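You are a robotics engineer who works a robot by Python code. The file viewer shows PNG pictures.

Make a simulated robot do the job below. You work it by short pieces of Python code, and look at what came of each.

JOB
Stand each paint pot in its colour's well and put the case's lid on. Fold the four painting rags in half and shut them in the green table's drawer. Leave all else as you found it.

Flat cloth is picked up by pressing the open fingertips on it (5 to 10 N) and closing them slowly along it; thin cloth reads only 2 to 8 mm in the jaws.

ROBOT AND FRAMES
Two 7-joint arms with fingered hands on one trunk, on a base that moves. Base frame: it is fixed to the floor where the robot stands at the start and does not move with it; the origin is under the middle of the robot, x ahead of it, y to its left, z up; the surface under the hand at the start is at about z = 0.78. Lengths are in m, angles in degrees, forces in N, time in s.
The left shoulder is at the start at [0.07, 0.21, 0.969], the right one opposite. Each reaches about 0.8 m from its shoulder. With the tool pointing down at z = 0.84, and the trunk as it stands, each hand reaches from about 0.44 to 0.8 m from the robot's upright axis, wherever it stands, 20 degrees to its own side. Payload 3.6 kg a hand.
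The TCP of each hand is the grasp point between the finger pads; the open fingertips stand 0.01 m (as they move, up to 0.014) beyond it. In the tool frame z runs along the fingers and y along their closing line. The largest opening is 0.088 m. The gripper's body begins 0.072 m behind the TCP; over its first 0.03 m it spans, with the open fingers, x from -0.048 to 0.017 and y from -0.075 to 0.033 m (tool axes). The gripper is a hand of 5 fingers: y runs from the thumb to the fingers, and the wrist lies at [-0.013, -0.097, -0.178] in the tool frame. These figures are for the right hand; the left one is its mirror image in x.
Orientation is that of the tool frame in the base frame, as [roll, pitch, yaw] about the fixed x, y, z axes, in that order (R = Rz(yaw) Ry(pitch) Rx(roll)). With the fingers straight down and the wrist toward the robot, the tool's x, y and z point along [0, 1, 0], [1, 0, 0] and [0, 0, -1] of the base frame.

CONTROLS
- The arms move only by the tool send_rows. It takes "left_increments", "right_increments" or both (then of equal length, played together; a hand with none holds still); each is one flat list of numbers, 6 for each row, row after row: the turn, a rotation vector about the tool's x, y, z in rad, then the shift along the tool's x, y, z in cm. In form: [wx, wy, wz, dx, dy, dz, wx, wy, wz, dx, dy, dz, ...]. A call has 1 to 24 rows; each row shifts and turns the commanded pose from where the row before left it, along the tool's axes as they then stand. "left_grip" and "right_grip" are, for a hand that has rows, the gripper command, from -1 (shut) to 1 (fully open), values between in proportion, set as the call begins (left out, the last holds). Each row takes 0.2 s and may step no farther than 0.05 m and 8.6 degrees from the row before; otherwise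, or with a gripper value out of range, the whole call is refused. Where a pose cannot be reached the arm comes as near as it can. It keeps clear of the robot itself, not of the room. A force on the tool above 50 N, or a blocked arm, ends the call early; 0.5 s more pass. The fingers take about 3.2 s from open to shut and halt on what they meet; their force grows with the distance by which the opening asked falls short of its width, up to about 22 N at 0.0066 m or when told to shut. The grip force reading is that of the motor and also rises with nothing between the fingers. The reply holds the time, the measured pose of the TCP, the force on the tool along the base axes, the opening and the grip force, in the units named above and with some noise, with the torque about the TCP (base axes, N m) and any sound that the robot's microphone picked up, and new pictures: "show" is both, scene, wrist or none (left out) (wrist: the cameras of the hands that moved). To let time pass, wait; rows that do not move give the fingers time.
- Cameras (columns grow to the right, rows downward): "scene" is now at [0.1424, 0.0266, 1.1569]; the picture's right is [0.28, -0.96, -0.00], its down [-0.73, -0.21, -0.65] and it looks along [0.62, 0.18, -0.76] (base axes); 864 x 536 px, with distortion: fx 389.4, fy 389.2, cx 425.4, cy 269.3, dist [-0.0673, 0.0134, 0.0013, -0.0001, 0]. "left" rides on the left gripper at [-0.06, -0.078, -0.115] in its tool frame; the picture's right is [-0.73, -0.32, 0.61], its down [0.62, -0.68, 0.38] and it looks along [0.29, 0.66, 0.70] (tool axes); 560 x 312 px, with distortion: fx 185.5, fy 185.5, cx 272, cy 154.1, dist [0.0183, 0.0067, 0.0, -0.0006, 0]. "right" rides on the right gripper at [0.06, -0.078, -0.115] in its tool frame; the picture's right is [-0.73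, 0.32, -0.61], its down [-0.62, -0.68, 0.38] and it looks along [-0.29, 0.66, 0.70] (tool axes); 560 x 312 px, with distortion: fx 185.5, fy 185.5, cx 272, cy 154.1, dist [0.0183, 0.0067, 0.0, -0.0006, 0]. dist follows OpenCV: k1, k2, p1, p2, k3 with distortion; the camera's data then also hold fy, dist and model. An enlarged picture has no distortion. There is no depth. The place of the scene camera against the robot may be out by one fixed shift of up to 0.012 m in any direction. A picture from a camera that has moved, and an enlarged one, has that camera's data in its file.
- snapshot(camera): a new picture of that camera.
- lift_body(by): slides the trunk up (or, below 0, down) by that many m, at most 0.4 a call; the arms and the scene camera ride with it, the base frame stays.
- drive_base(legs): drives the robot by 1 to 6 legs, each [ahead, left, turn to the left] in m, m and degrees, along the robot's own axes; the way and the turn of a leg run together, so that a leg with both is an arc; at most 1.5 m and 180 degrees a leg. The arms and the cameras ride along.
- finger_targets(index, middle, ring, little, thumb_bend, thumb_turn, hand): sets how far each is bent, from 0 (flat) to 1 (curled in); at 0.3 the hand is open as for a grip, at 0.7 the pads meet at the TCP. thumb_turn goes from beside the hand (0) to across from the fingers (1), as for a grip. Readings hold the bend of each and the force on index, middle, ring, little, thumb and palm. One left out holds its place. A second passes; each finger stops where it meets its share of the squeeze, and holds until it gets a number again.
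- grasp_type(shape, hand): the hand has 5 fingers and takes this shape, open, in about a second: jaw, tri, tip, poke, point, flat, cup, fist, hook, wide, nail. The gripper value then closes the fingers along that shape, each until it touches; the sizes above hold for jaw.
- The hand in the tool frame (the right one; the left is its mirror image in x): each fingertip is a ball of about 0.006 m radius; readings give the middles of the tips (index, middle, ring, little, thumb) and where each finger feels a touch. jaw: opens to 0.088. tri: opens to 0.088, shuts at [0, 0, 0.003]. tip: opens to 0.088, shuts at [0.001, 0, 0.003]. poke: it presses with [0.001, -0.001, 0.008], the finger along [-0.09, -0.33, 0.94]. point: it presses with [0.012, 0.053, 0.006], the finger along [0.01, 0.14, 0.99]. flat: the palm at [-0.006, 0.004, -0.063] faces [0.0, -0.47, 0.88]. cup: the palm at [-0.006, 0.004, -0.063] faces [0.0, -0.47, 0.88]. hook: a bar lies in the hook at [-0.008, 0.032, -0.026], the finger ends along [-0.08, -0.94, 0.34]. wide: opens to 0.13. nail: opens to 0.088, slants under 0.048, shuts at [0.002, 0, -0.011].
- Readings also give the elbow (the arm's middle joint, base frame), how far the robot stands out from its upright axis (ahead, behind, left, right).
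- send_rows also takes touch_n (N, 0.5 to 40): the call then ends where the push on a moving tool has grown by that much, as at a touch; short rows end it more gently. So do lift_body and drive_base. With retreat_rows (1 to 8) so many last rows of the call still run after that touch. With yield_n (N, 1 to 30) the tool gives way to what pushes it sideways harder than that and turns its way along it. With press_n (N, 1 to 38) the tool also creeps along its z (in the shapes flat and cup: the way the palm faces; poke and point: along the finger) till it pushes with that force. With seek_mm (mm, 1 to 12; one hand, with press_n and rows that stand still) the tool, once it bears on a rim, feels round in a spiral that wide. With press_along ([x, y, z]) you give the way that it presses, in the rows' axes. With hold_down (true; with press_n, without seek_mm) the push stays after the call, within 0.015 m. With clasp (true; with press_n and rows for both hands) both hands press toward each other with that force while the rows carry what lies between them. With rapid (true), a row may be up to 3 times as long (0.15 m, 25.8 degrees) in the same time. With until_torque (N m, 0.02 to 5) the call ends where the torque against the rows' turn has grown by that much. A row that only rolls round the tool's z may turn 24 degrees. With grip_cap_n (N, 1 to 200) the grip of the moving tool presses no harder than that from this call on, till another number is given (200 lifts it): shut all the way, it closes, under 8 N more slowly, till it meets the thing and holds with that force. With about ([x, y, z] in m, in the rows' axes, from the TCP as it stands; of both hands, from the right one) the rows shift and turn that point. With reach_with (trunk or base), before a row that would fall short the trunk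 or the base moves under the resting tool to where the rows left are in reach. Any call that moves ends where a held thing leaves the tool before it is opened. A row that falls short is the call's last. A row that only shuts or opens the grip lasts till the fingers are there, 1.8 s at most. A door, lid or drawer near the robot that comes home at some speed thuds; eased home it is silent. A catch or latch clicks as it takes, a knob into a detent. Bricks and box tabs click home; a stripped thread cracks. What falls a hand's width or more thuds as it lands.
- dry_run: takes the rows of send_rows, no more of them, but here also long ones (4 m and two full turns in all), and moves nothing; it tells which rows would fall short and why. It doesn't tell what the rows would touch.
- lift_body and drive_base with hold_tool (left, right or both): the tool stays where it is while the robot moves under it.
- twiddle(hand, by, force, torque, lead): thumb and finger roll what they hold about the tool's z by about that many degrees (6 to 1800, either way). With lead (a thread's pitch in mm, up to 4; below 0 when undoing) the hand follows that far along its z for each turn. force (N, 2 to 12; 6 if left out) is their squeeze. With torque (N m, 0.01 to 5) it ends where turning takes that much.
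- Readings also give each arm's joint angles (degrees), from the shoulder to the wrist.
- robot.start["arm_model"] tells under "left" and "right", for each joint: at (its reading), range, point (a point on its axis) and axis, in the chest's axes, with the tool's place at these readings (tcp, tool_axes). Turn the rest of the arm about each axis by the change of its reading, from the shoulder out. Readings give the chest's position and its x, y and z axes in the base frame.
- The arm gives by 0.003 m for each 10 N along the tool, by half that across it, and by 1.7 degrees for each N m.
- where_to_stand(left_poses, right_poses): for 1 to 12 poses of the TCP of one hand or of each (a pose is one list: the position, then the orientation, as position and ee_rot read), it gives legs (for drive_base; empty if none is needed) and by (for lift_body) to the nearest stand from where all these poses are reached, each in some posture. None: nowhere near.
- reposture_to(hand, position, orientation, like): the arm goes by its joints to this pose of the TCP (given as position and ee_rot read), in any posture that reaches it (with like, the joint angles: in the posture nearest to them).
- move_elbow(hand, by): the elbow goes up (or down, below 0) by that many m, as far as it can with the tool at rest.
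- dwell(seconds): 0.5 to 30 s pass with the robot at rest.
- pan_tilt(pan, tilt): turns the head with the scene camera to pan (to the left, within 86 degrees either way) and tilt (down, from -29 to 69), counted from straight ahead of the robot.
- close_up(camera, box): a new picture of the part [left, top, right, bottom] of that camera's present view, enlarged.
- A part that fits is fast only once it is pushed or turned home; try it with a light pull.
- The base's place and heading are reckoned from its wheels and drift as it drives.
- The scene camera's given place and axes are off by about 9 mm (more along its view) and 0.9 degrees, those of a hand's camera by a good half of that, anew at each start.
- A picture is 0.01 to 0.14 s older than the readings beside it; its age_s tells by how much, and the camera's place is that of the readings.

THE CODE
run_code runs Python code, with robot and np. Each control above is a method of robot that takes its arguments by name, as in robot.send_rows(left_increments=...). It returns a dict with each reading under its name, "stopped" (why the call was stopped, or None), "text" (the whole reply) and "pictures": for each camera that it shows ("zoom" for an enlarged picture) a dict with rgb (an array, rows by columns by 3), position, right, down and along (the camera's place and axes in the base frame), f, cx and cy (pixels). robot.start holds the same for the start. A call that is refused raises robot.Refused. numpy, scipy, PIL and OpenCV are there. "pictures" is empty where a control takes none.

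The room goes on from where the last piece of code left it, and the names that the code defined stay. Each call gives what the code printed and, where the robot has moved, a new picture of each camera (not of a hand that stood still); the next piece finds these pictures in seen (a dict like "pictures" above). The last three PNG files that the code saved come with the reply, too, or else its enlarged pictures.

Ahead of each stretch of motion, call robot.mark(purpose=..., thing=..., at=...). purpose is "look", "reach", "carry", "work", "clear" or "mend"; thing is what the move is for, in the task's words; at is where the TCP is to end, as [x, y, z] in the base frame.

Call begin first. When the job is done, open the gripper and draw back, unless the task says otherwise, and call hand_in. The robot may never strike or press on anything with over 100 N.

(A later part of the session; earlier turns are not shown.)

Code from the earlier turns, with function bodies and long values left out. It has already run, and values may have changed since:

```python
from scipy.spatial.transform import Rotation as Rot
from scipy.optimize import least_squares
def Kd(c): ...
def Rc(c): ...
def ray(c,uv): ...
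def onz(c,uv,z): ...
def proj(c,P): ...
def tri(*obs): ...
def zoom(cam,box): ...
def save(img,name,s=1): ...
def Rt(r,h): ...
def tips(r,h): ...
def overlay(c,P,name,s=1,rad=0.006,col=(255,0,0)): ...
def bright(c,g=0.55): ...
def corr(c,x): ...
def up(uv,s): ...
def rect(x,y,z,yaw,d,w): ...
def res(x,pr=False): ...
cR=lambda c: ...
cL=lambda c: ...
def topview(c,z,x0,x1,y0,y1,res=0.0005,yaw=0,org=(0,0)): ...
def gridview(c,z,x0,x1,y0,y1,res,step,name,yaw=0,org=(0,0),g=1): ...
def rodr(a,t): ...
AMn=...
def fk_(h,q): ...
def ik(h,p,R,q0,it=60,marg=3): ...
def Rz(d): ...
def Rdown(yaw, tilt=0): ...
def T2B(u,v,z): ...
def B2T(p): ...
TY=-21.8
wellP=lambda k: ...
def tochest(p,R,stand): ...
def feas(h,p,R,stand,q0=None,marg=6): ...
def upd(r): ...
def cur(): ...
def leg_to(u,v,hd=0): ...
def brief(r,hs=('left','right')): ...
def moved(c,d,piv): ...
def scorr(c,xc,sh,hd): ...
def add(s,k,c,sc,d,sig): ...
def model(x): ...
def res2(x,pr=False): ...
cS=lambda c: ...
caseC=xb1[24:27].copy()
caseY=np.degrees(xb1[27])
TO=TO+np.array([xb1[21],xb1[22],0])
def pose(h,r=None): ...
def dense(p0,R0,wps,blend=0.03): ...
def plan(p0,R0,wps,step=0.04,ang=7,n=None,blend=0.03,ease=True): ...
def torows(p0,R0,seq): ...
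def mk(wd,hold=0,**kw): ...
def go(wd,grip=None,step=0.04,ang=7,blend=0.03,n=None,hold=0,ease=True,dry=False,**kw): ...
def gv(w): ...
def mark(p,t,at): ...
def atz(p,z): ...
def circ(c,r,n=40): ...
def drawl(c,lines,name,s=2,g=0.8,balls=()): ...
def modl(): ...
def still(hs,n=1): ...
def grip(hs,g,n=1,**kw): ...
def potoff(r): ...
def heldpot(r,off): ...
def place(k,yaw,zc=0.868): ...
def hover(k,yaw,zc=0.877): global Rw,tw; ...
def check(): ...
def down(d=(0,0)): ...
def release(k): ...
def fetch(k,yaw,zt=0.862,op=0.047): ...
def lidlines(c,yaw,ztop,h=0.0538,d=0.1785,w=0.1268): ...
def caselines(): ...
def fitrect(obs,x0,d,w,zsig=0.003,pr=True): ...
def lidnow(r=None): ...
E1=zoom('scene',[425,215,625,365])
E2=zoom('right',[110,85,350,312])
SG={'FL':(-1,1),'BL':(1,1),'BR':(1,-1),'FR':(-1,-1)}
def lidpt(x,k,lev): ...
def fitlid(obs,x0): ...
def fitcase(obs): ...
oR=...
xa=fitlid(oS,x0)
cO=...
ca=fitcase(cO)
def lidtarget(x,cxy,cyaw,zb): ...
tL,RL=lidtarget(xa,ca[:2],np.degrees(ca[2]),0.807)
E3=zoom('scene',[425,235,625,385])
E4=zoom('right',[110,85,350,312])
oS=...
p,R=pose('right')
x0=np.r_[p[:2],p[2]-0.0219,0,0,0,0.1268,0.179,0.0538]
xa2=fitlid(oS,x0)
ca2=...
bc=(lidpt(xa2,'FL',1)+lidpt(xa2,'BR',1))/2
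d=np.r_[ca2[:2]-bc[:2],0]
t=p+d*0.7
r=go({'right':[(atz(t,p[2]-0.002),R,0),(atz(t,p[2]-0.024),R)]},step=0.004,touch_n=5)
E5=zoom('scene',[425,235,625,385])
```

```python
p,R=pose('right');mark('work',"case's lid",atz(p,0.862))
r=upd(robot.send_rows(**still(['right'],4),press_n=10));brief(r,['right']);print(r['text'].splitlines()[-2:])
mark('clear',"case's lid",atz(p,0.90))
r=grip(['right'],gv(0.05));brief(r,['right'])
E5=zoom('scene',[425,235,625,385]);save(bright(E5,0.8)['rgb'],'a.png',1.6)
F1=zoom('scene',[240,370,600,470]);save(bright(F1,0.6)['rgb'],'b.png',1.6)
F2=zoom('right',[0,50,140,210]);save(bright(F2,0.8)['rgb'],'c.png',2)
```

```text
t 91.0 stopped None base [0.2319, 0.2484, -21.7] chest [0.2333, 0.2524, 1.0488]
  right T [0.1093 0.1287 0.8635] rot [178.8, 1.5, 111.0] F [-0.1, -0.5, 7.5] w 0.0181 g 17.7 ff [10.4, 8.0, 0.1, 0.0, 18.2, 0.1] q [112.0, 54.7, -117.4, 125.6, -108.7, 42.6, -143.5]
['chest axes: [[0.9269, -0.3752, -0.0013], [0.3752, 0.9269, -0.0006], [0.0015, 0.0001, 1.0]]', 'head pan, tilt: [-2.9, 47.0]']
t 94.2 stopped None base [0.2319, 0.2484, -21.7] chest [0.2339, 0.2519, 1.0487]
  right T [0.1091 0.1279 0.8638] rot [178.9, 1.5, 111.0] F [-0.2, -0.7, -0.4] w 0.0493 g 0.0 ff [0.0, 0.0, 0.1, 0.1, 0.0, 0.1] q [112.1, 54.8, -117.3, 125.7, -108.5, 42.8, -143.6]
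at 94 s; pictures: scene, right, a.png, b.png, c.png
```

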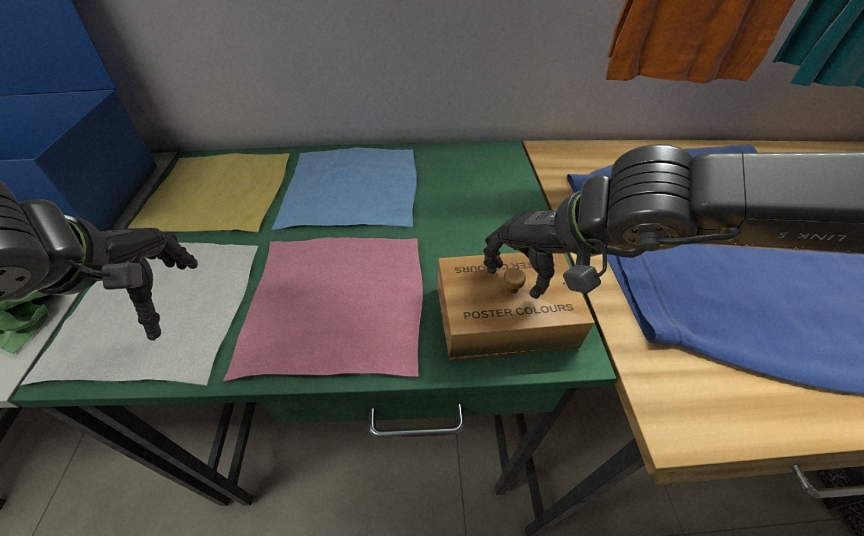

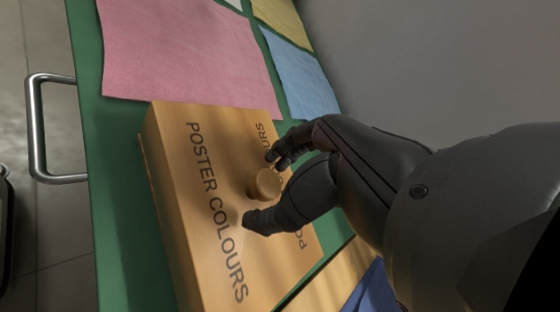

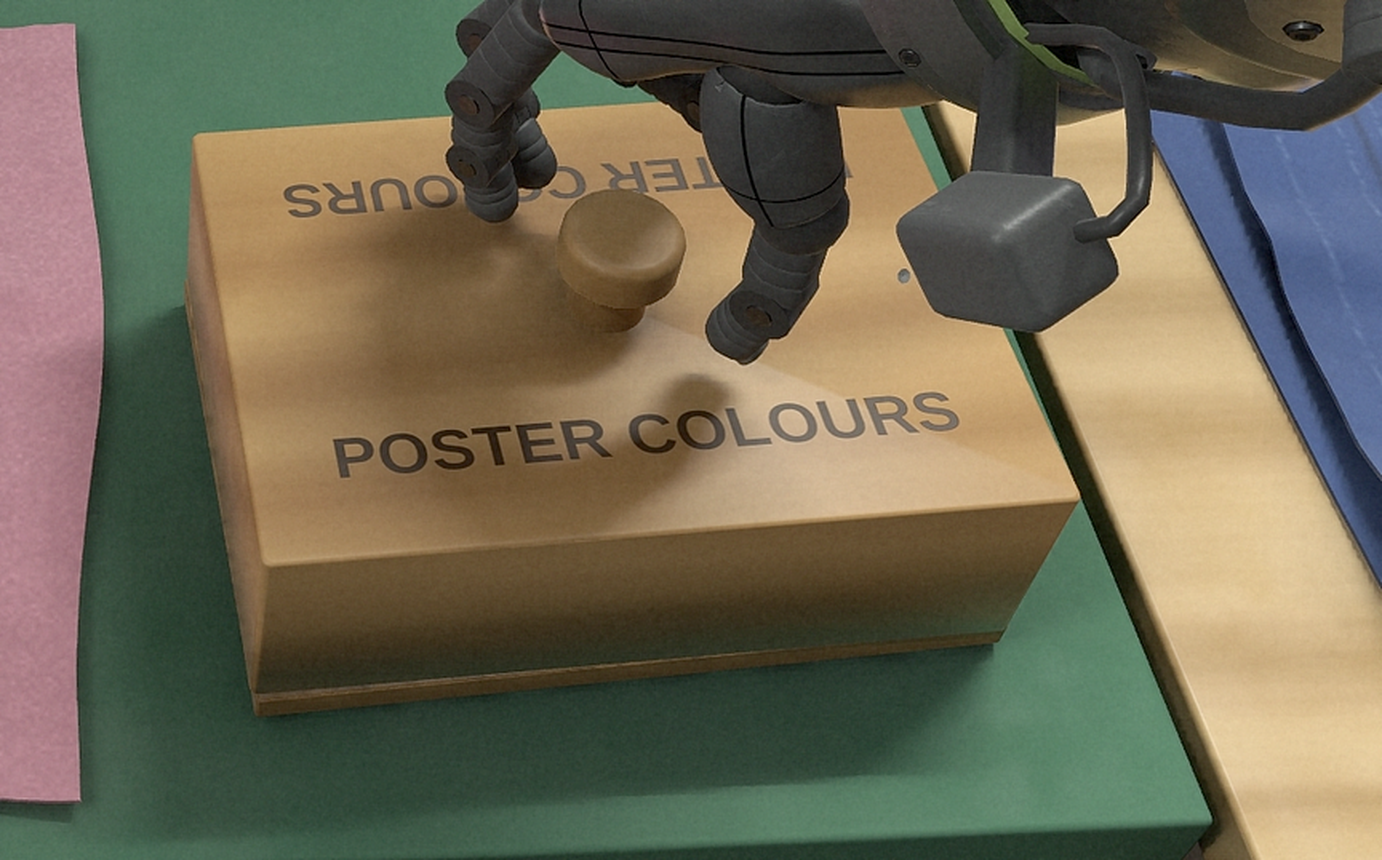

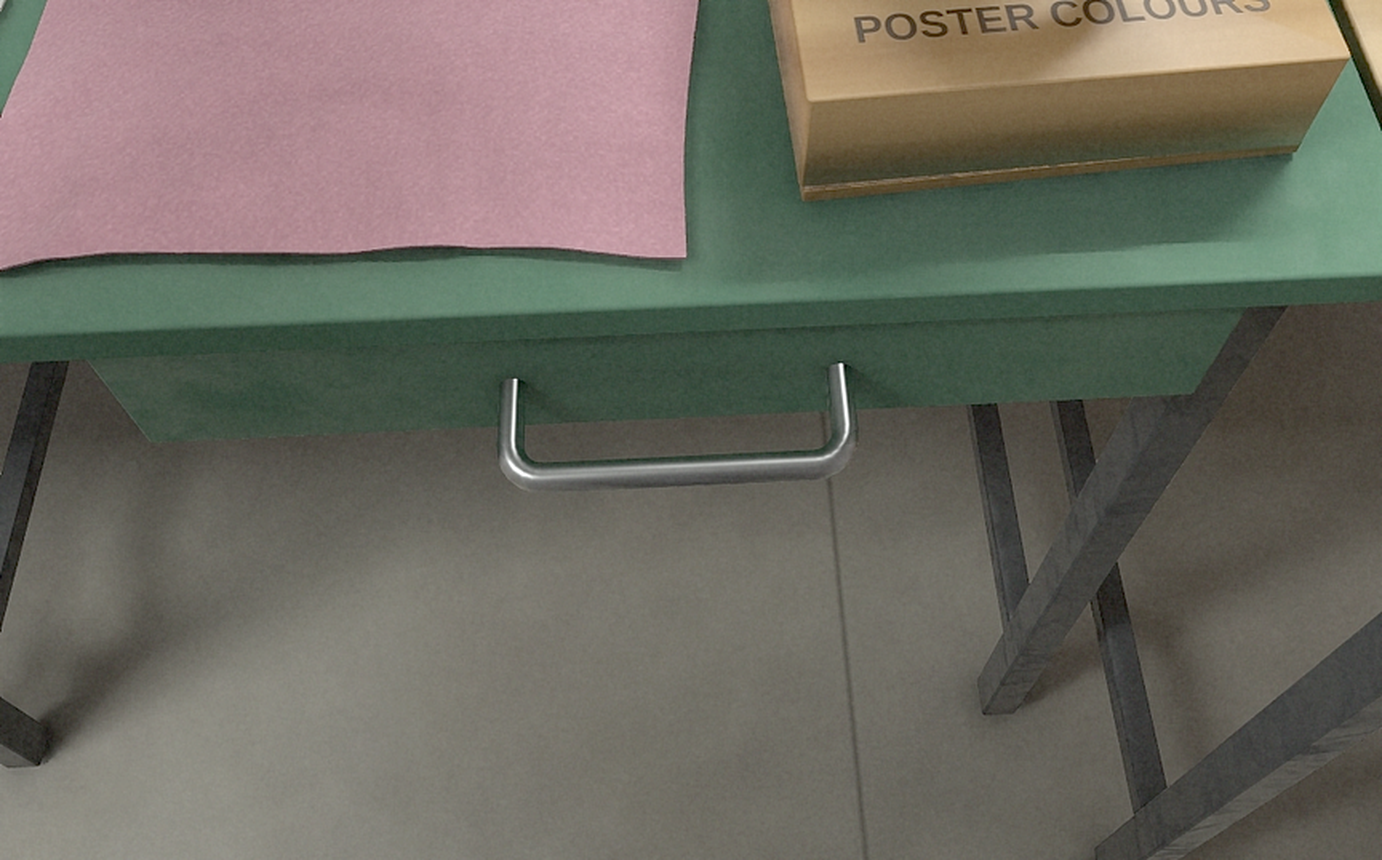

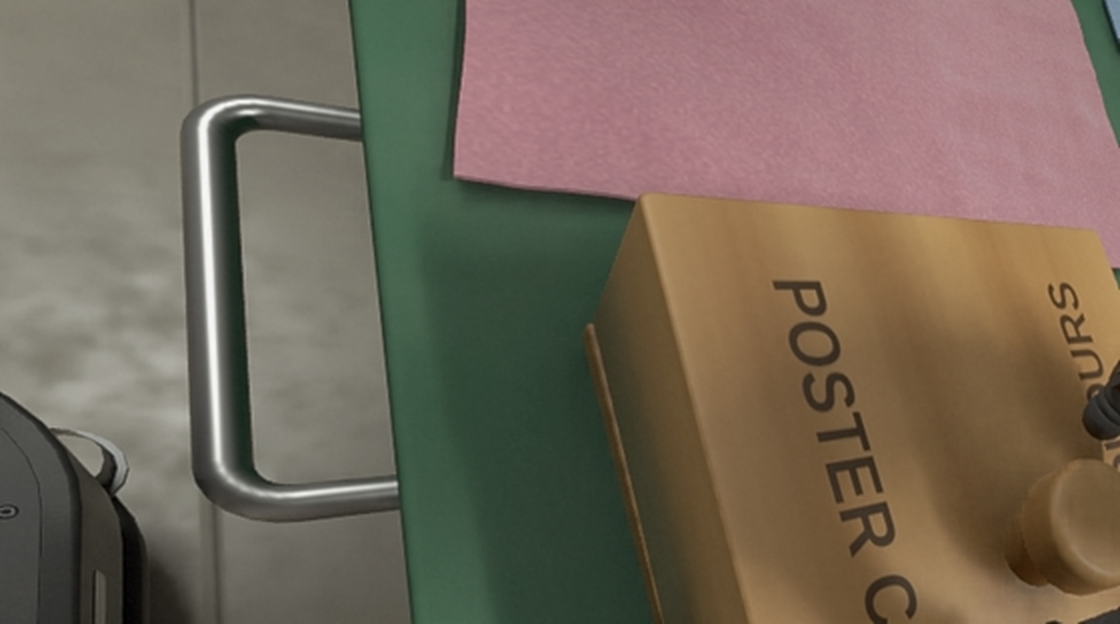

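```python
hl,e1=tri((cS(F1),up((511,479),1.6)),(cR(F2),up((207,108),2)));hr,e2=tri((cS(F1),up((846,463),1.6)),(cR(F2),up((218,507),2)))
print(B2T(hl),B2T(hr),e1,e2)
for uv in [(510,384),(837,368)]: print('root',B2T(onz(cS(F1),up(uv,1.6),0.71)))
for uv in [(152,442),(1192,392)]: print('front bottom',B2T(onz(cS(F1),up(uv,1.6),0.671)))
for uv in [(20,335),(700,303),(1370,277)]: print('edge',B2T(onz(cS(F1),up(uv,1.6),0.778)))
S6=robot.snapshot(camera='scene')['pictures']['scene']
gridview(cS(S6),0.781,-0.08,0.66,-0.05,0.92,0.0008,0.05,'a.png',yaw=np.radians(TY),org=TO[:2])
G1=zoom('scene',[0,130,440,410]);save(G1['rgb'],'b.png',1.6)
G2=zoom('scene',[0,0,300,200]);save(bright(G2,0.7)['rgb'],'c.png',1)
```

```text
[-0.0262  0.318   0.7104] [-0.0264  0.1995  0.7125] [0.0008, 0.0008] [0.0007, 0.0007]
root [0.0073 0.3197 0.71  ]
root [0.0085 0.1986 0.71  ]
front bottom [0.006  0.4613 0.671 ]
front bottom [0.0094 0.0554 0.671 ]
edge [0.0023 0.4732 0.778 ]
edge [0.0045 0.2493 0.778 ]
edge [0.0048 0.0224 0.778 ]
at 94 s; pictures: a.png, b.png, c.png
```

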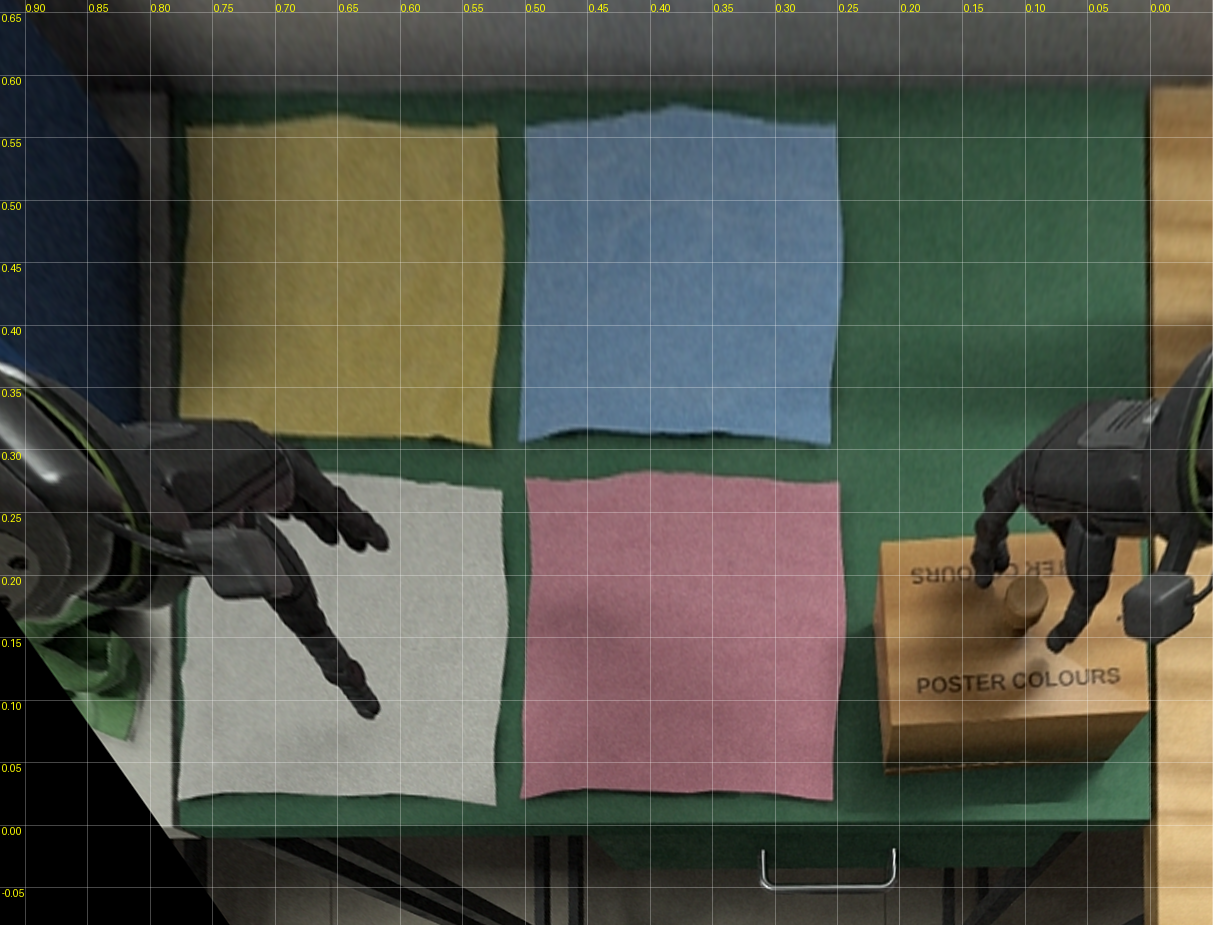

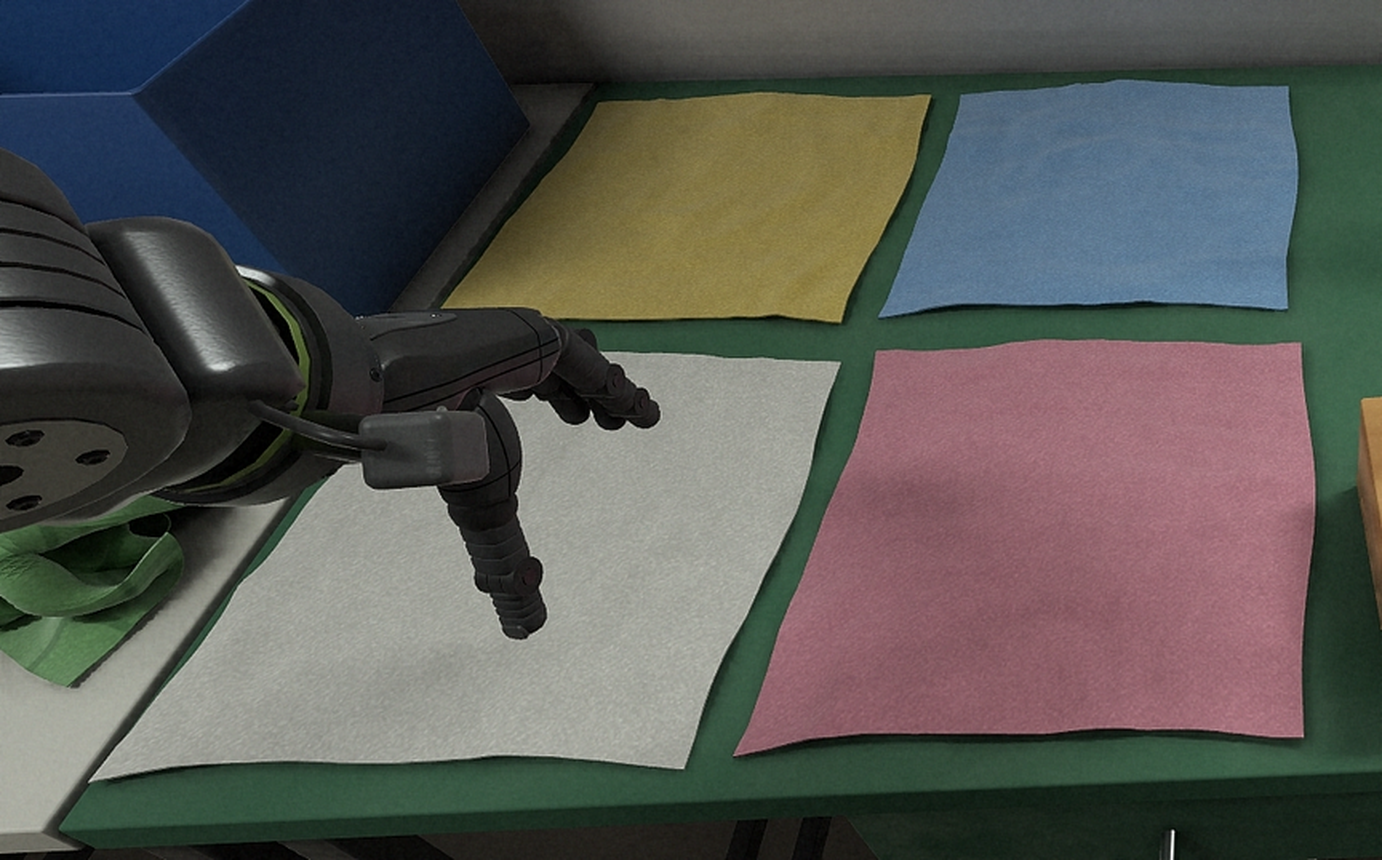

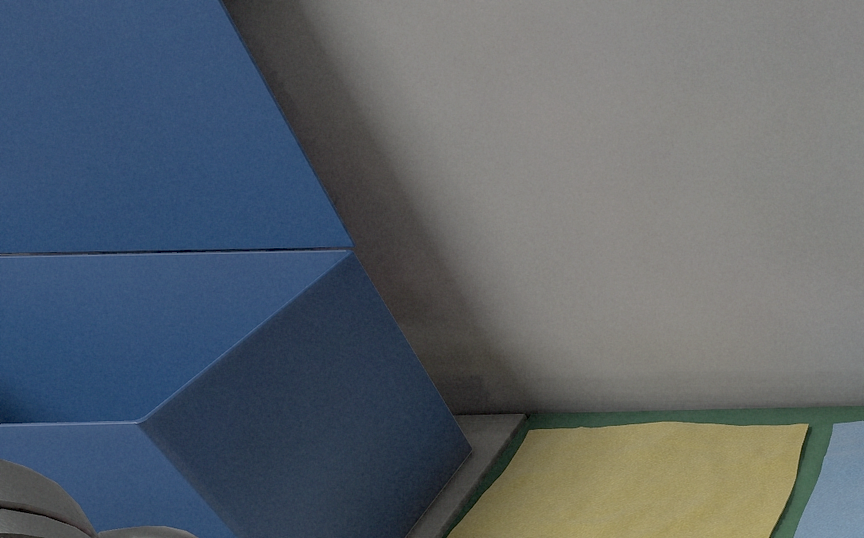

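```python
def R2B(x,y,z):
    c=cur()['chest position'];h=cur()['robot x, y, heading'][2];return np.array([c[0],c[1],0])+Rz(h)@np.array([x,y,z])
def dry(h,seq):
    return robot.dry_run(**{h+'_increments':torows(*pose(h),seq)})['text']
hd=cur()['robot x, y, heading'][2]
for yaw,tilt in ((-90,30),(-70,50),(-120,30)):
    seq=[(R2B(0.32,0.1,0.78),Rdown(hd+yaw,tilt))]+[(R2B(x,0.0,0.71),Rdown(hd+yaw,tilt)) for x in np.arange(0.30,0.05,-0.02)]
    print(yaw,tilt,dry('left',seq),'\n')
```

```text
-90 30 left hand would fall short: row 13, 14 (row 13: joint 4 at its end (1 is at the shoulder); short by 0.019 m and 0.0 degrees; the last pose is in reach with the trunk moved by 0.05 m; with reach_with the robot looks for a place from which the rows are in reach)
left fingertips at the last pose, as now bent (base frame): [[0.268, 0.191, 0.733], [0.281, 0.184, 0.733], [0.294, 0.181, 0.735], [0.31, 0.185, 0.748], [0.305, 0.269, 0.684]] 

-70 50 left hand would fall short: row 1, 2, 3, 4, 5, 6, 7, 8, 9, 10, 11, 12, 13, 14 (row 1: joint 4 at its end (1 is at the shoulder); short by 0.199 m and 70.0 degrees; no clear posture reaches the last pose from here; it does with the base -0.071 m ahead and 0.071 to the left; it does with the tool turned by [-10.0, 7.0, -8.0] degrees about the base axes; with reach_with the robot looks for a place from which the rows are in reach)
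left fingertips at the last pose, as now bent (base frame): [[0.283, 0.196, 0.746], [0.297, 0.194, 0.746], [0.311, 0.196, 0.748], [0.324, 0.209, 0.757], [0.29, 0.26, 0.671]] 

-120 30 every row is in reach
left fingertips at the last pose, as now bent (base frame): [[0.252, 0.206, 0.733], [0.259, 0.194, 0.733], [0.269, 0.184, 0.735], [0.285, 0.18, 0.748], [0.323, 0.255, 0.685]]
at 94 s; pictures: scene
```

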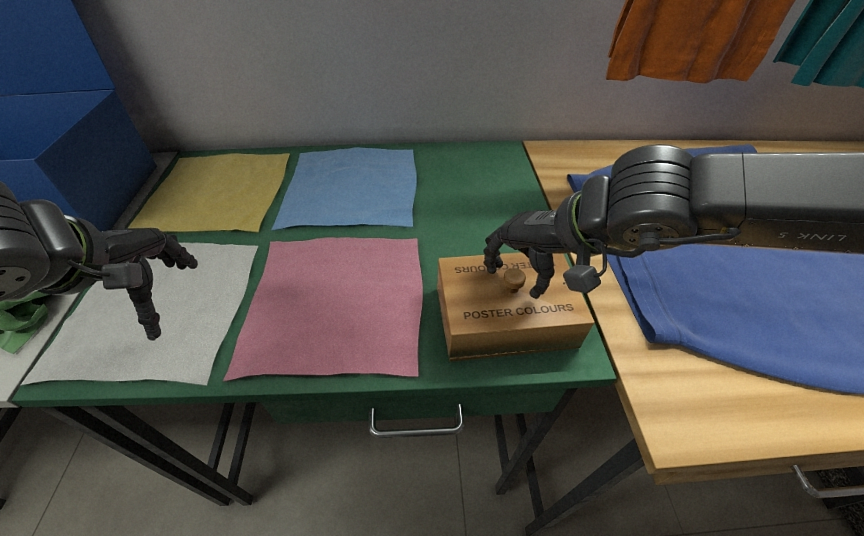

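```python
for z in (0.62,0.68,0.74,0.80,0.86):
    xs=np.arange(0.20,-0.21,-0.02)
    seq=[(R2B(0.32,0.1,z),Rdown(hd-120,30))]+[(R2B(x,0.0,z),Rdown(hd-120,30)) for x in xs]
    print(z,dry('left',seq).splitlines()[0][:330],'\n')
print({i+2:round(x,2) for i,x in enumerate(xs)})
```

```text
0.62 left hand would fall short: row 14, 15, 16, 17, 18, 19, 20, 21, 22 (row 14: the arm would meet the robot's body; short by 0.018 m and 0.0 degrees; no clear posture reaches the last pose from here; it does with the base 0.1 m ahead and 0.0 to the left; with reach_with the robot looks for a place from which the rows are in reach) 

0.68 left hand would fall short: row 14, 15, 16, 17, 18, 19, 20, 21, 22 (row 14: the arm would meet the robot's body; short by 0.018 m and 0.0 degrees; no clear posture reaches the last pose from here; it does with the base 0.1 m ahead and 0.0 to the left; with reach_with the robot looks for a place from which the rows are in reach) 

0.74 left hand would fall short: row 9, 10, 11, 12, 13, 14, 15, 16, 17, 18, 19, 20, 21, 22 (row 9: joint 4 at its end (1 is at the shoulder); short by 0.021 m and 0.0 degrees; no clear posture reaches the last pose from here; it does with the base 0.1 m ahead and 0.0 to the left; with reach_with the robot looks for a place from which 

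0.8 left hand would fall short: row 5, 6, 7, 8, 9, 10, 11, 12, 13, 14, 15, 16, 17, 18, 19, 20, 21, 22 (row 5: joint 4 at its end (1 is at the shoulder); short by 0.014 m and 0.0 degrees; no clear posture reaches the last pose from here; it does with the base 0.1 m ahead and 0.0 to the left; it does with the tool turned by [-1.0, -28 

0.86 left hand would fall short: row 3, 4, 5, 6, 7, 8, 9, 10, 11, 12, 13, 14, 15, 16, 17, 18, 19, 20, 21, 22 (row 3: joint 4 at its end (1 is at the shoulder); short by 0.009 m and 0.0 degrees; no clear posture reaches the last pose from here; it does with the base 0.1 m ahead and 0.0 to the left; it does with the tool turned by [-1. 

{2: np.float64(0.2), 3: np.float64(0.18), 4: np.float64(0.16), 5: np.float64(0.14), 6: np.float64(0.12), 7: np.float64(0.1), 8: np.float64(0.08), 9: np.float64(0.06), 10: np.float64(0.04), 11: np.float64(0.02), 12: np.float64(0.0), 13: np.float64(-0.02), 14: np.float64(-0.04), 15: np.float64(-0.06), 16: np.float64(-0.08), 17: np.float64(-0.1), 18: np.float64(-0.12), 19: np.float64(-0.14), 20: np.float64(-0.16), 21: np.float64(-0.18), 22: np.float64(-0.2)}
at 94 s; pictures: scene
```

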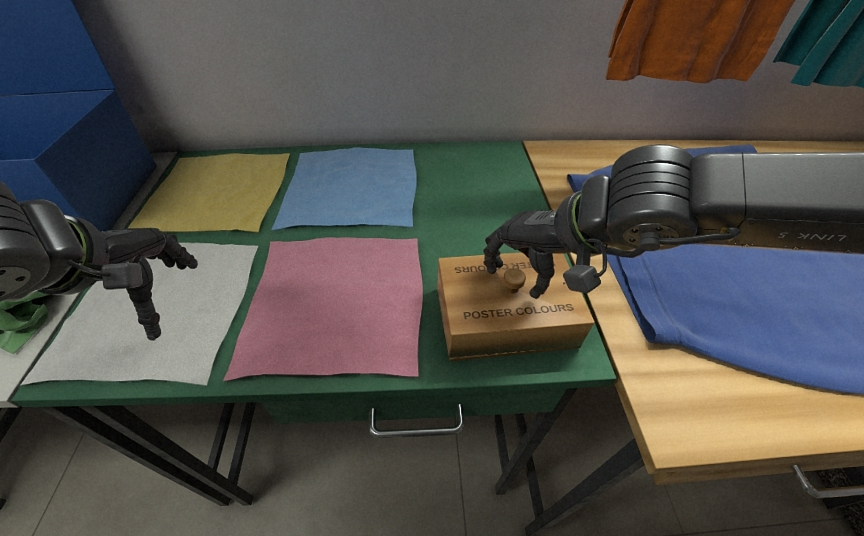

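```python
for z in (0.74,0.78,0.82,0.86):
    xs=np.arange(0.20,-0.11,-0.02)
    seq=[(R2B(0.3,0.05,z),Rdown(hd-125,45))]+[(R2B(x,-0.1,z),Rdown(hd-125,45)) for x in xs]
    print(z,dry('left',seq).splitlines()[0][:200])
def pathok(h,poses,stand,q0=None,marg=4):
    q=np.radians(cur()[h+'_joint angles']) if q0 is None else q0;out=[]
    for p,R in poses:
        pp,RR=tochest(p,R,stand);q,e=ik(h,pp,RR,q,it=80,marg=marg);out.append(round(float(e),3))
    return out
for s in [(-0.55,0.33,0,1.05),(-0.55,0.33,0,1.12),(-0.58,0.33,0,1.05),(-0.55,0.26,0,1.05)]:
    print(s)
    for tilt in (25,35):
        print('  pull',tilt,pathok('right',[(T2B(u,0.272,0.711),Rdown(TY,tilt)) for u in (-0.03,-0.1,-0.2,-0.25,-0.28,-0.31)],s))
    for h,sg in (('left',1),('right',-1)):
        print('  ',h,pathok(h,[(T2B(u,v+sg*0.085,z),Rdown(TY)) for u,v,z in [(0.149,0.376,0.79),(0.149,0.376,0.93),(0,0.29,0.92),(-0.02,0.29,0.8),(-0.13,0.29,0.70),(-0.11,0.29,0.81),(-0.21,0.29,0.70),(-0.21,0.29,0.80)]],s))
```

```text
0.74 left hand would fall short: row 14, 15, 16, 17 (row 14: the arm would meet the robot's body; short by 0.009 m and 0.0 degrees; no clear posture reaches the last pose from here; it does with the base -
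0.78 left hand would fall short: row 14, 15, 16, 17 (row 14: the arm would meet the robot's body; short by 0.009 m and 0.0 degrees; no clear posture reaches the last pose from here; it does with the base -
0.82 left hand would fall short: row 6, 7, 8, 9, 10, 11, 12, 13, 14, 15, 16, 17 (row 6: the arm would meet the robot's body; short by 0.015 m and 0.0 degrees; no clear posture reaches the last pose from he
0.86 left hand would fall short: row 5, 6, 7, 8, 9, 10, 11, 12, 13, 14, 15, 16, 17 (row 5: the arm would meet the robot's body; short by 0.023 m and 0.0 degrees; no clear posture reaches the last pose from
(-0.55, 0.33, 0, 1.05)
  pull 25 [0.017, 0.038, 0.085, 0.109, 0.124, 0.141]
  pull 35 [0.049, 0.076, 0.121, 0.144, 0.159, 0.174]
   left [0.0, 0.0, 0.0, 0.0, 0.0, 0.0, 0.0, 0.014]
   right [0.0, 0.0, 0.0, 0.0, 0.0, 0.0, 0.006, 0.049]
(-0.55, 0.33, 0, 1.12)
  pull 25 [0.034, 0.05, 0.093, 0.117, 0.131, 0.146]
  pull 35 [0.063, 0.087, 0.13, 0.154, 0.168, 0.182]
   left [0.0, 0.0, 0.0, 0.0, 0.0, 0.0, 0.005, 0.0]
   right [0.0, 0.0, 0.0, 0.0, 0.007, 0.0, 0.023, 0.021]
(-0.58, 0.33, 0, 1.05)
  pull 25 [0.015, 0.026, 0.071, 0.095, 0.109, 0.124]
  pull 35 [0.041, 0.063, 0.107, 0.13, 0.144, 0.159]
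   left [0.0, 0.0, 0.0, 0.0, 0.0, 0.0, 0.0, 0.0]
   right [0.0, 0.0, 0.0, 0.0, 0.0, 0.0, 0.0, 0.026]
(-0.55, 0.26, 0, 1.05)
  pull 25 [0.0, 0.029, 0.058, 0.08, 0.095, 0.11]
  pull 35 [0.032, 0.066, 0.096, 0.117, 0.131, 0.146]
   left [0.0, 0.0, 0.0, 0.0, 0.0, 0.0, 0.007, 0.045]
   right [0.0, 0.0, 0.0, 0.0, 0.0, 0.0, 0.0, 0.019]
at 94 s; pictures: scene
```

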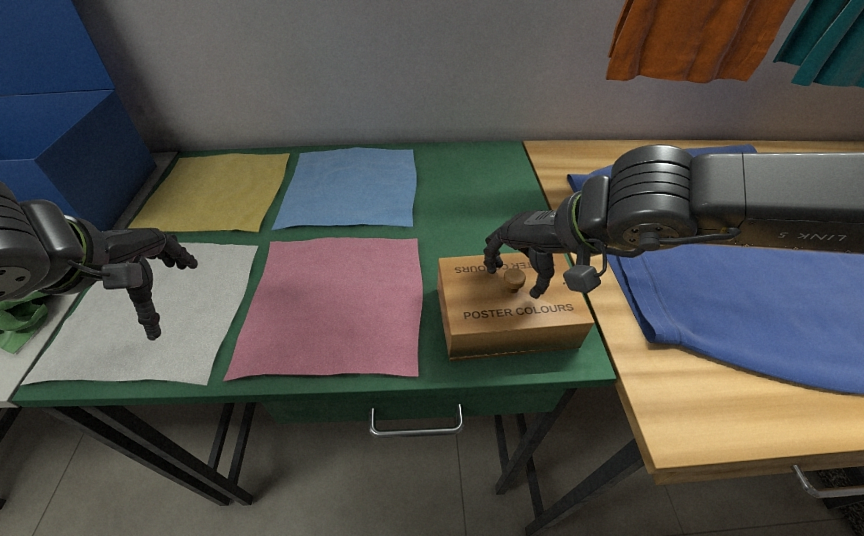

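```python
rng_=np.random.default_rng(0)
def best(h,p,R,n=6,marg=4):
    q0=np.radians(cur()[h+'_joint angles']);b=(9,None)
    for i in range(n):
        q,e=ik(h,p,R,np.clip(q0+(i>0)*rng_.normal(0,0.45,7),AMn[h]['rng'][:,0]+.1,AMn[h]['rng'][:,1]-.1),it=60,marg=marg)
        if np.sign(q[5])==np.sign(q0[5]) and e<b[0]: b=(e,q)
        if b[0]<1e-3:break
    return b
for dz in (-0.34,-0.22):
  for tilt in (0,15,30):
    for y in (0.05,-0.07,-0.2):
        out=[(x,best('right',np.array([x,y,dz]),Rdown(0,tilt))) for x in (0.3,0.35,0.4,0.45,0.5,0.55,0.6,0.65,0.7,0.75)]
        print(dz,tilt,y,[x for x,b in out if b[0]<1e-3], np.degrees(out[4][1][1]).round(0))
```

```text
-0.34 0 0.05 [0.3, 0.35, 0.4, 0.45, 0.5, 0.55, 0.6, 0.65] [  82.    9. -110.   95. -140.   73.  -78.]
-0.34 0 -0.07 [0.35, 0.4, 0.45, 0.5, 0.55, 0.6, 0.65, 0.7] [  84.   30. -114.  109. -145.   68.  -81.]
-0.34 0 -0.2 [0.4, 0.45, 0.5, 0.55, 0.6, 0.65, 0.7] [  87.   52. -118.  115. -148.   55.  -91.]
-0.34 15 0.05 [0.45, 0.5, 0.55, 0.6, 0.65, 0.7] [  89.    3. -126.  100. -151.   76.  -56.]
-0.34 15 -0.07 [0.5, 0.55, 0.6, 0.65, 0.7, 0.75] [  99.   16. -141.  114. -160.   69.  -45.]
-0.34 15 -0.2 [0.65, 0.7, 0.75] [  75.   58. -105.  118. -160.   58.  -92.]
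-0.34 30 0.05 [0.55, 0.6, 0.65, 0.7] [  98.  -12. -143.   99. -152.   77.  -34.]
-0.34 30 -0.07 [] [  99.    9. -143.  112. -160.   77.  -40.]
-0.34 30 -0.2 [] [  -8.   24.   -4.  118. -160.   41. -168.]
-0.22 0 0.05 [0.3, 0.35, 0.4, 0.45, 0.5, 0.55, 0.6, 0.65, 0.7] [  99.   11. -107.  103. -123.   76.  -80.]
-0.22 0 -0.07 [0.4, 0.45, 0.5, 0.55, 0.6, 0.65, 0.7, 0.75] [ 102.   33. -112.  117. -127.   71.  -85.]
-0.22 0 -0.2 [0.45, 0.5, 0.55, 0.6, 0.65, 0.7, 0.75] [ 106.   56. -118.  123. -128.   61. -100.]
-0.22 15 0.05 [0.35, 0.4, 0.45, 0.5, 0.55, 0.6, 0.65, 0.7, 0.75] [ 107.    6. -120.  110. -136.   77.  -60.]
-0.22 15 -0.07 [0.45, 0.5, 0.55, 0.6, 0.65, 0.7, 0.75] [ 103.   31. -119.  125. -148.   77.  -70.]
-0.22 15 -0.2 [0.5, 0.55, 0.6, 0.65, 0.7, 0.75] [  98.   61. -115.  131. -154.   65.  -89.]
-0.22 30 0.05 [0.5, 0.55, 0.6, 0.65, 0.7, 0.75] [ 120.  -13. -138.  114. -139.   76.  -31.]
-0.22 30 -0.07 [0.55, 0.6, 0.65, 0.7, 0.75] [ 118.   14. -143.  128. -158.   77.  -38.]
-0.22 30 -0.2 [] [   2.   22.    1.  133. -160.   70. -167.]
at 94 s; pictures: none, as the robot has not moved
```

```python
for dz in (-0.34,):
  for tilt in (15,25,35):
    for y in (-0.1,0.0,0.1,0.2):
        out=[(x,best('left',np.array([x,y,dz]),Rdown(0,tilt),n=3)) for x in (0.2,0.25,0.3,0.35,0.4,0.45,0.5,0.55,0.6,0.65,0.7,0.75,0.8)]
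        print(dz,tilt,y,[x for x,b in out if b[0]<1e-3], np.degrees(out[4][1][1]).round(0))
for s in [(-0.58,0.30,0,1.05),(-0.58,0.33,0,1.05),(-0.6,0.30,0,1.05)]:
    print(s)
    for h,sg in (('left',1),('right',-1)):
        print('  ',h,pathok(h,[(T2B(u,v+sg*0.085,z),Rdown(TY)) for u,v,z in [(0.149,0.376,0.785),(0.149,0.376,0.93),(0,0.29,0.92),(-0.02,0.29,0.8),(-0.13,0.29,0.70),(-0.11,0.29,0.81),(-0.21,0.29,0.70),(-0.21,0.29,0.78)]],s,marg=3))
```

```text
-0.34 15 -0.1 [0.3, 0.45, 0.5, 0.55, 0.6, 0.65] [ 101.  -19. -135.  107.   44.  -77.  147.]
-0.34 15 0.0 [0.2, 0.3, 0.35, 0.45, 0.5, 0.55, 0.6, 0.65, 0.7] [ 106.  -10. -143.  122.   36.  -77.  155.]
-0.34 15 0.1 [0.4, 0.45, 0.5, 0.55, 0.6, 0.65, 0.7, 0.75] [ -5.  22. -37. 134. -20. -77.  43.]
-0.34 15 0.2 [0.4, 0.45, 0.5, 0.55, 0.6, 0.65, 0.7, 0.75] [ 45.  66. -90. 137.  -8. -71.  92.]
-0.34 25 -0.1 [0.4, 0.5, 0.55, 0.6, 0.65, 0.7] [  2.  -6. -59. 106. -53. -75.  55.]
-0.34 25 0.0 [0.2, 0.25, 0.3, 0.4, 0.55, 0.6, 0.65, 0.7, 0.75] [  1.  12. -56. 122. -43. -76.  55.]
-0.34 25 0.1 [0.35, 0.4, 0.45, 0.5, 0.55, 0.6, 0.65, 0.7, 0.75] [  7.  37. -58. 133. -31. -77.  69.]
-0.34 25 0.2 [0.4, 0.45, 0.5, 0.55, 0.6, 0.65, 0.7, 0.75] [ 39.  66. -92. 136. -26. -73.  99.]
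-0.34 35 -0.1 [0.2, 0.25, 0.3, 0.35, 0.4, 0.55, 0.6, 0.65, 0.7] [  5.  -1. -66. 103. -61. -75.  67.]
-0.34 35 0.0 [0.25, 0.3, 0.35, 0.4, 0.45, 0.5, 0.55, 0.6, 0.65, 0.7, 0.75] [  6.  18. -66. 119. -53. -76.  69.]
-0.34 35 0.1 [0.2, 0.25, 0.3, 0.35, 0.4, 0.45, 0.5, 0.55, 0.6, 0.65, 0.7, 0.75] [ 10.  41. -68. 130. -46. -76.  81.]
-0.34 35 0.2 [0.35, 0.4, 0.45, 0.5, 0.55, 0.6, 0.65, 0.7, 0.75] [ 35.  64. -94. 133. -43. -75. 106.]
(-0.58, 0.3, 0, 1.05)
   left [0.0, 0.0, 0.0, 0.0, 0.0, 0.0, 0.0, 0.0]
   right [0.0, 0.0, 0.0, 0.0, 0.0, 0.0, 0.0, 0.006]
(-0.58, 0.33, 0, 1.05)
   left [0.0, 0.0, 0.0, 0.0, 0.0, 0.0, 0.0, 0.0]
   right [0.0, 0.0, 0.0, 0.0, 0.0, 0.0, 0.0, 0.016]
(-0.6, 0.3, 0, 1.05)
   left [0.0, 0.0, 0.0, 0.0, 0.0, 0.0, 0.0, 0.0]
   right [0.024, 0.018, 0.131, 0.15, 0.209, 0.204, 0.257, 0.273]
at 94 s; pictures: none, as the robot has not moved
```

```python
p,R=pose('left')
for y in (-0.05,0.0,0.05):
  for tilt in (20,28,36):
    Rh=Rdown(hd,tilt);g=R2B(0.554,y,0.711)
    seq=plan(p,R,[(g-Rh[:,2]*0.08,Rh),(g,Rh)],n=10)+[(R2B(x,y,0.711),Rh) for x in np.arange(0.53,0.24,-0.025)]
    print(y,tilt,dry('left',seq).splitlines()[0][:260])
```

```text
-0.05 20 left hand would fall short: row 17, 18, 19, 20, 21, 22 (row 17: the arm would meet the robot's body; short by 0.025 m and 0.0 degrees; another posture of the arm reaches the last pose; with reach_with the robot looks for a place from which the rows are in reac
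-0.05 28 left hand would fall short: row 14, 15, 16, 17, 18, 19, 20, 21, 22 (row 14: joint 3, 6 at its end (1 is at the shoulder); short by 0.026 m and 1.0 degrees; another posture of the arm reaches the last pose; with reach_with the robot looks for a place from which
-0.05 36 left hand would fall short: row 8, 11, 12, 13, 14, 15, 16, 17, 18, 19, 20, 21, 22 (row 8: joint 3, 6 at its end (1 is at the shoulder); short by 0.022 m and 3.0 degrees; another posture of the arm reaches the last pose; with reach_with the robot looks for a pl
0.0 20 left hand would fall short: row 16, 17, 18, 19, 20, 21, 22 (row 16: joint 3, 6 at its end (1 is at the shoulder); short by 0.026 m and 1.0 degrees; another posture of the arm reaches the last pose; with reach_with the robot looks for a place from which the row
0.0 28 left hand would fall short: row 13, 14, 15, 16, 17, 18, 19, 20, 21, 22 (row 13: joint 3, 6 at its end (1 is at the shoulder); short by 0.026 m and 0.0 degrees; another posture of the arm reaches the last pose; with reach_with the robot looks for a place from w
0.0 36 left hand would fall short: row 7, 8, 11, 12, 13, 14, 15, 16, 17, 18, 19, 20, 21, 22 (row 7: joint 3, 6 at its end (1 is at the shoulder); short by 0.032 m and 4.0 degrees; another posture of the arm reaches the last pose; with reach_with the robot looks for a
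0.05 20 left hand would fall short: row 15, 16, 17, 18, 19, 20, 21, 22 (row 15: joint 3, 6 at its end (1 is at the shoulder); short by 0.027 m and 1.0 degrees; another posture of the arm reaches the last pose; with reach_with the robot looks for a place from which the
0.05 28 left hand would fall short: row 12, 13, 14, 15, 16, 17, 18, 19, 20, 21, 22 (row 12: joint 3, 6 at its end (1 is at the shoulder); short by 0.009 m and 0.0 degrees; another posture of the arm reaches the last pose; with reach_with the robot looks for a place fr
0.05 36 left hand would fall short: row 7, 11, 12, 13, 14, 15, 16, 17, 18, 19, 20, 21, 22 (row 7: joint 3, 6 at its end (1 is at the shoulder); short by 0.039 m and 7.0 degrees; another posture of the arm reaches the last pose; with reach_with the robot looks for a pl
at 94 s; pictures: scene
```

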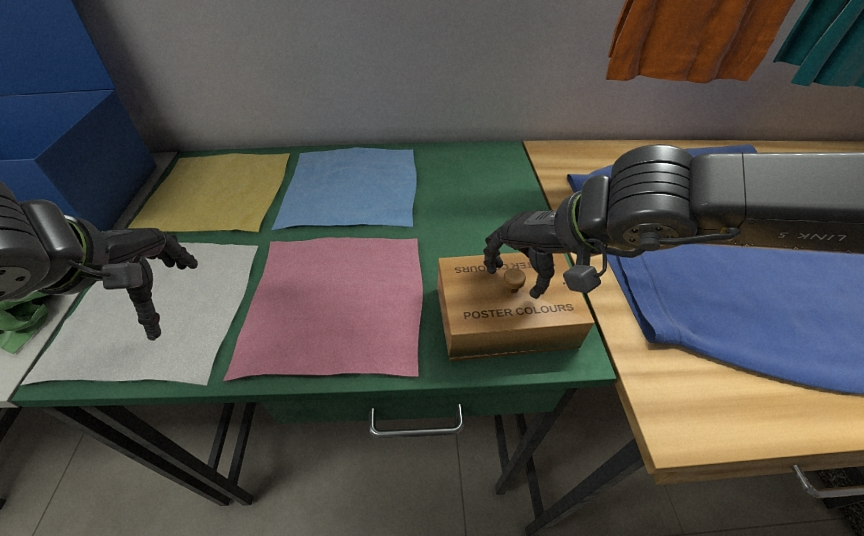

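```python
p,R=pose('right');t=R2B(0.52,-0.27,0.93)
mark('clear',"case's lid",t)
w={'right':[(atz(p,0.905),R),(t,Rdown(hd+10))]}
d=go(w,dry=True,blend=0.02);assert d.startswith('every row'),d
go(w,blend=0.02)
HB=np.array([-0.0263,0.259,0.7112])
mark('reach',"green table's drawer",T2B(HB[0],0.247,HB[2]))
upd(robot.drive_base(legs=[leg_to(-0.715,0.30)]));brief(cur())
S7=cur()['pictures']['scene']
H1=zoom('scene',[330,215,560,335]);
def tl(*pts): return np.array([T2B(*p) for p in pts])
drawl(cS(H1),[tl((0.008,0.319,0.711),(-0.0263,0.319,0.711),(-0.0263,0.199,0.711),(0.008,0.199,0.711)),tl((0.003,0.5,0.778),(0.005,0,0.778),(0.3,0,0.778)),tl((0.006,0.461,0.671),(0.009,0.055,0.671))],'a.png',1.5)
```

```text
t 99.0 stopped None base [-0.0767, 0.4375, -22.3] chest [-0.0752, 0.4345, 1.0495]
  left T [-0.284   0.584   0.8998] rot [-180.0, 0.0, 67.6] F [0.2, -0.3, -0.2] w 0.0878 g 0.0 ff [0.0, 0.1, 0.0, 0.0, 0.0, 0.1] q [74.8, 83.6, -67.4, 138.1, 63.9, -74.7, 56.8]
  right T [-0.1885  0.0353  0.9267] rot [180.0, 0.3, 77.8] F [-0.3, -0.3, 0.3] w 0.0493 g 0.0 ff [0.1, 0.0, 0.0, 0.0, 0.0, 0.0] q [120.9, 66.4, -116.4, 114.5, -102.5, 57.9, -137.6]
at 99 s; pictures: scene, right, left, a.png
```

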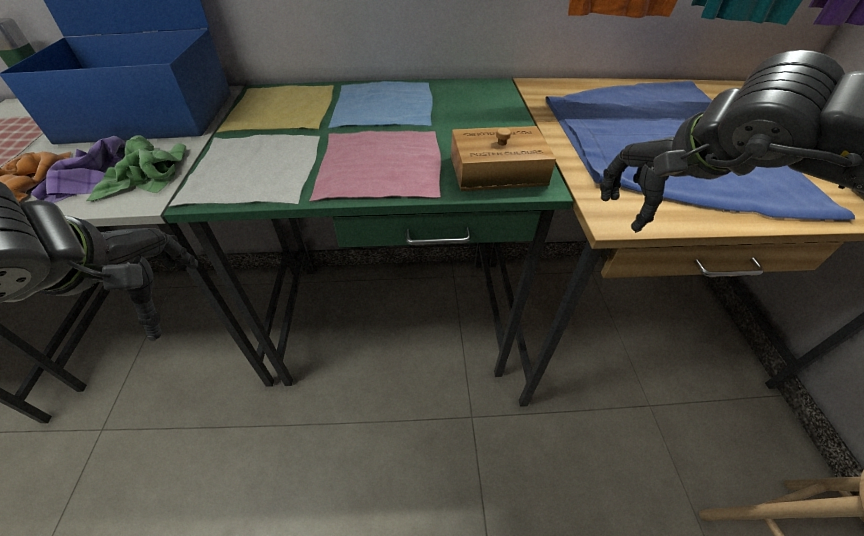

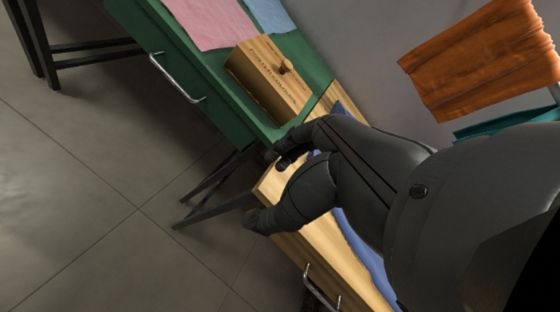

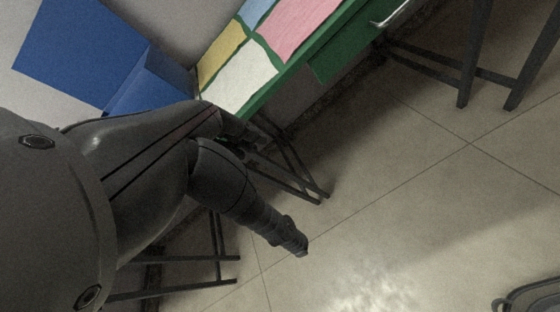

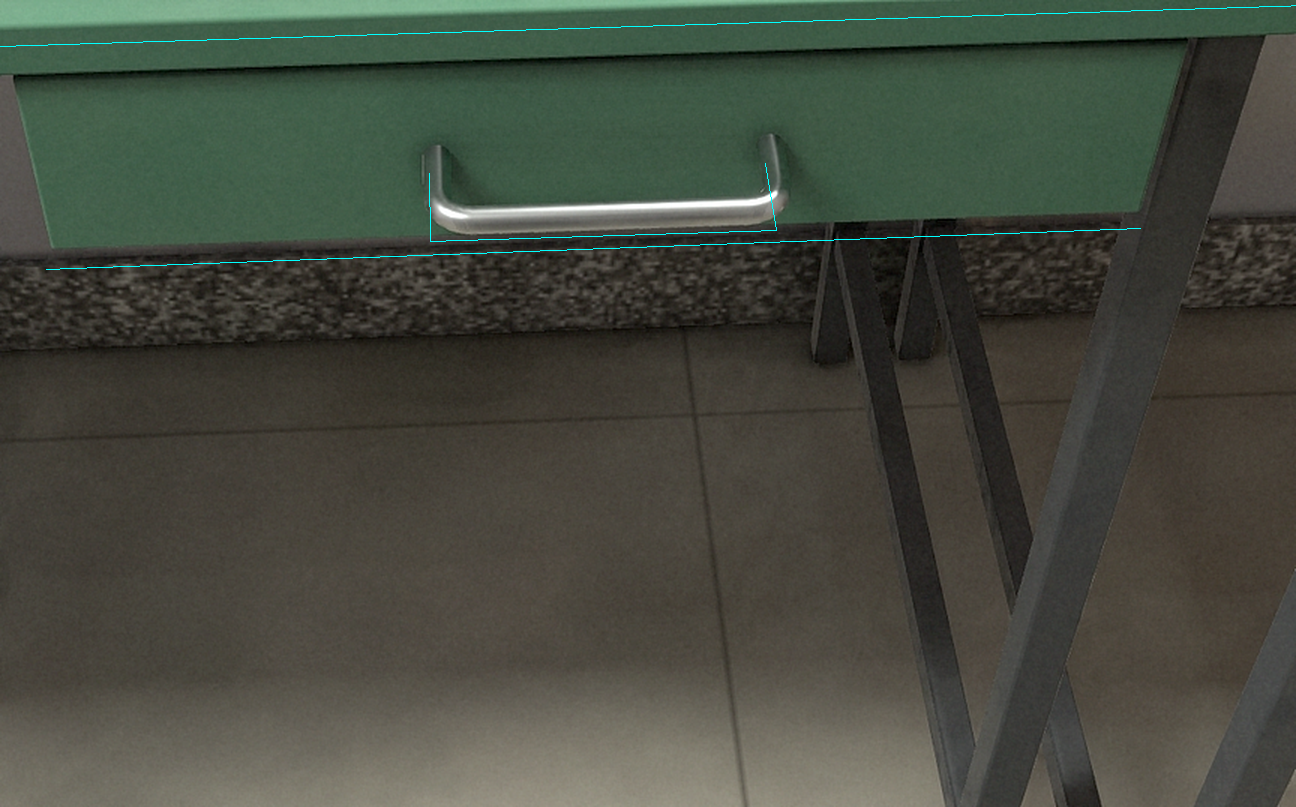

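```python
def reloc(obs,pr=True):
    global TO,TY
    def f(x):
        r=[]
        for c,p,uv,sig in obs:
            P=TO+[x[0],x[1],0]+Rz(TY+x[2])@np.array(p);r.extend((proj(c,P)[0]-uv)/sig)
        return np.r_[r,x[2]/1.0]
    s=least_squares(f,[0,0,0]);TO=TO+[s.x[0],s.x[1],0];TY=TY+s.x[2]
    if pr: print('reloc',s.x,'TY',TY,s.fun.round(1))
H2=zoom('scene',[140,60,600,250]);save(H2['rgb'],'a.png',1.6)
H3=zoom('right',[120,20,300,150]);save(bright(H3,0.7)['rgb'],'b.png',2)
print('ref corners',[B2T(onz(cS(S6),uv,0.778)) for uv in [(615,378),(14,401),(523,141)]])
```

```text
ref corners [array([ 0.0067, -0.0002,  0.778 ]), array([-0.0008,  0.7746,  0.778 ]), array([ 0.5934, -0.0032,  0.778 ])]
at 99 s; pictures: a.png, b.png
```

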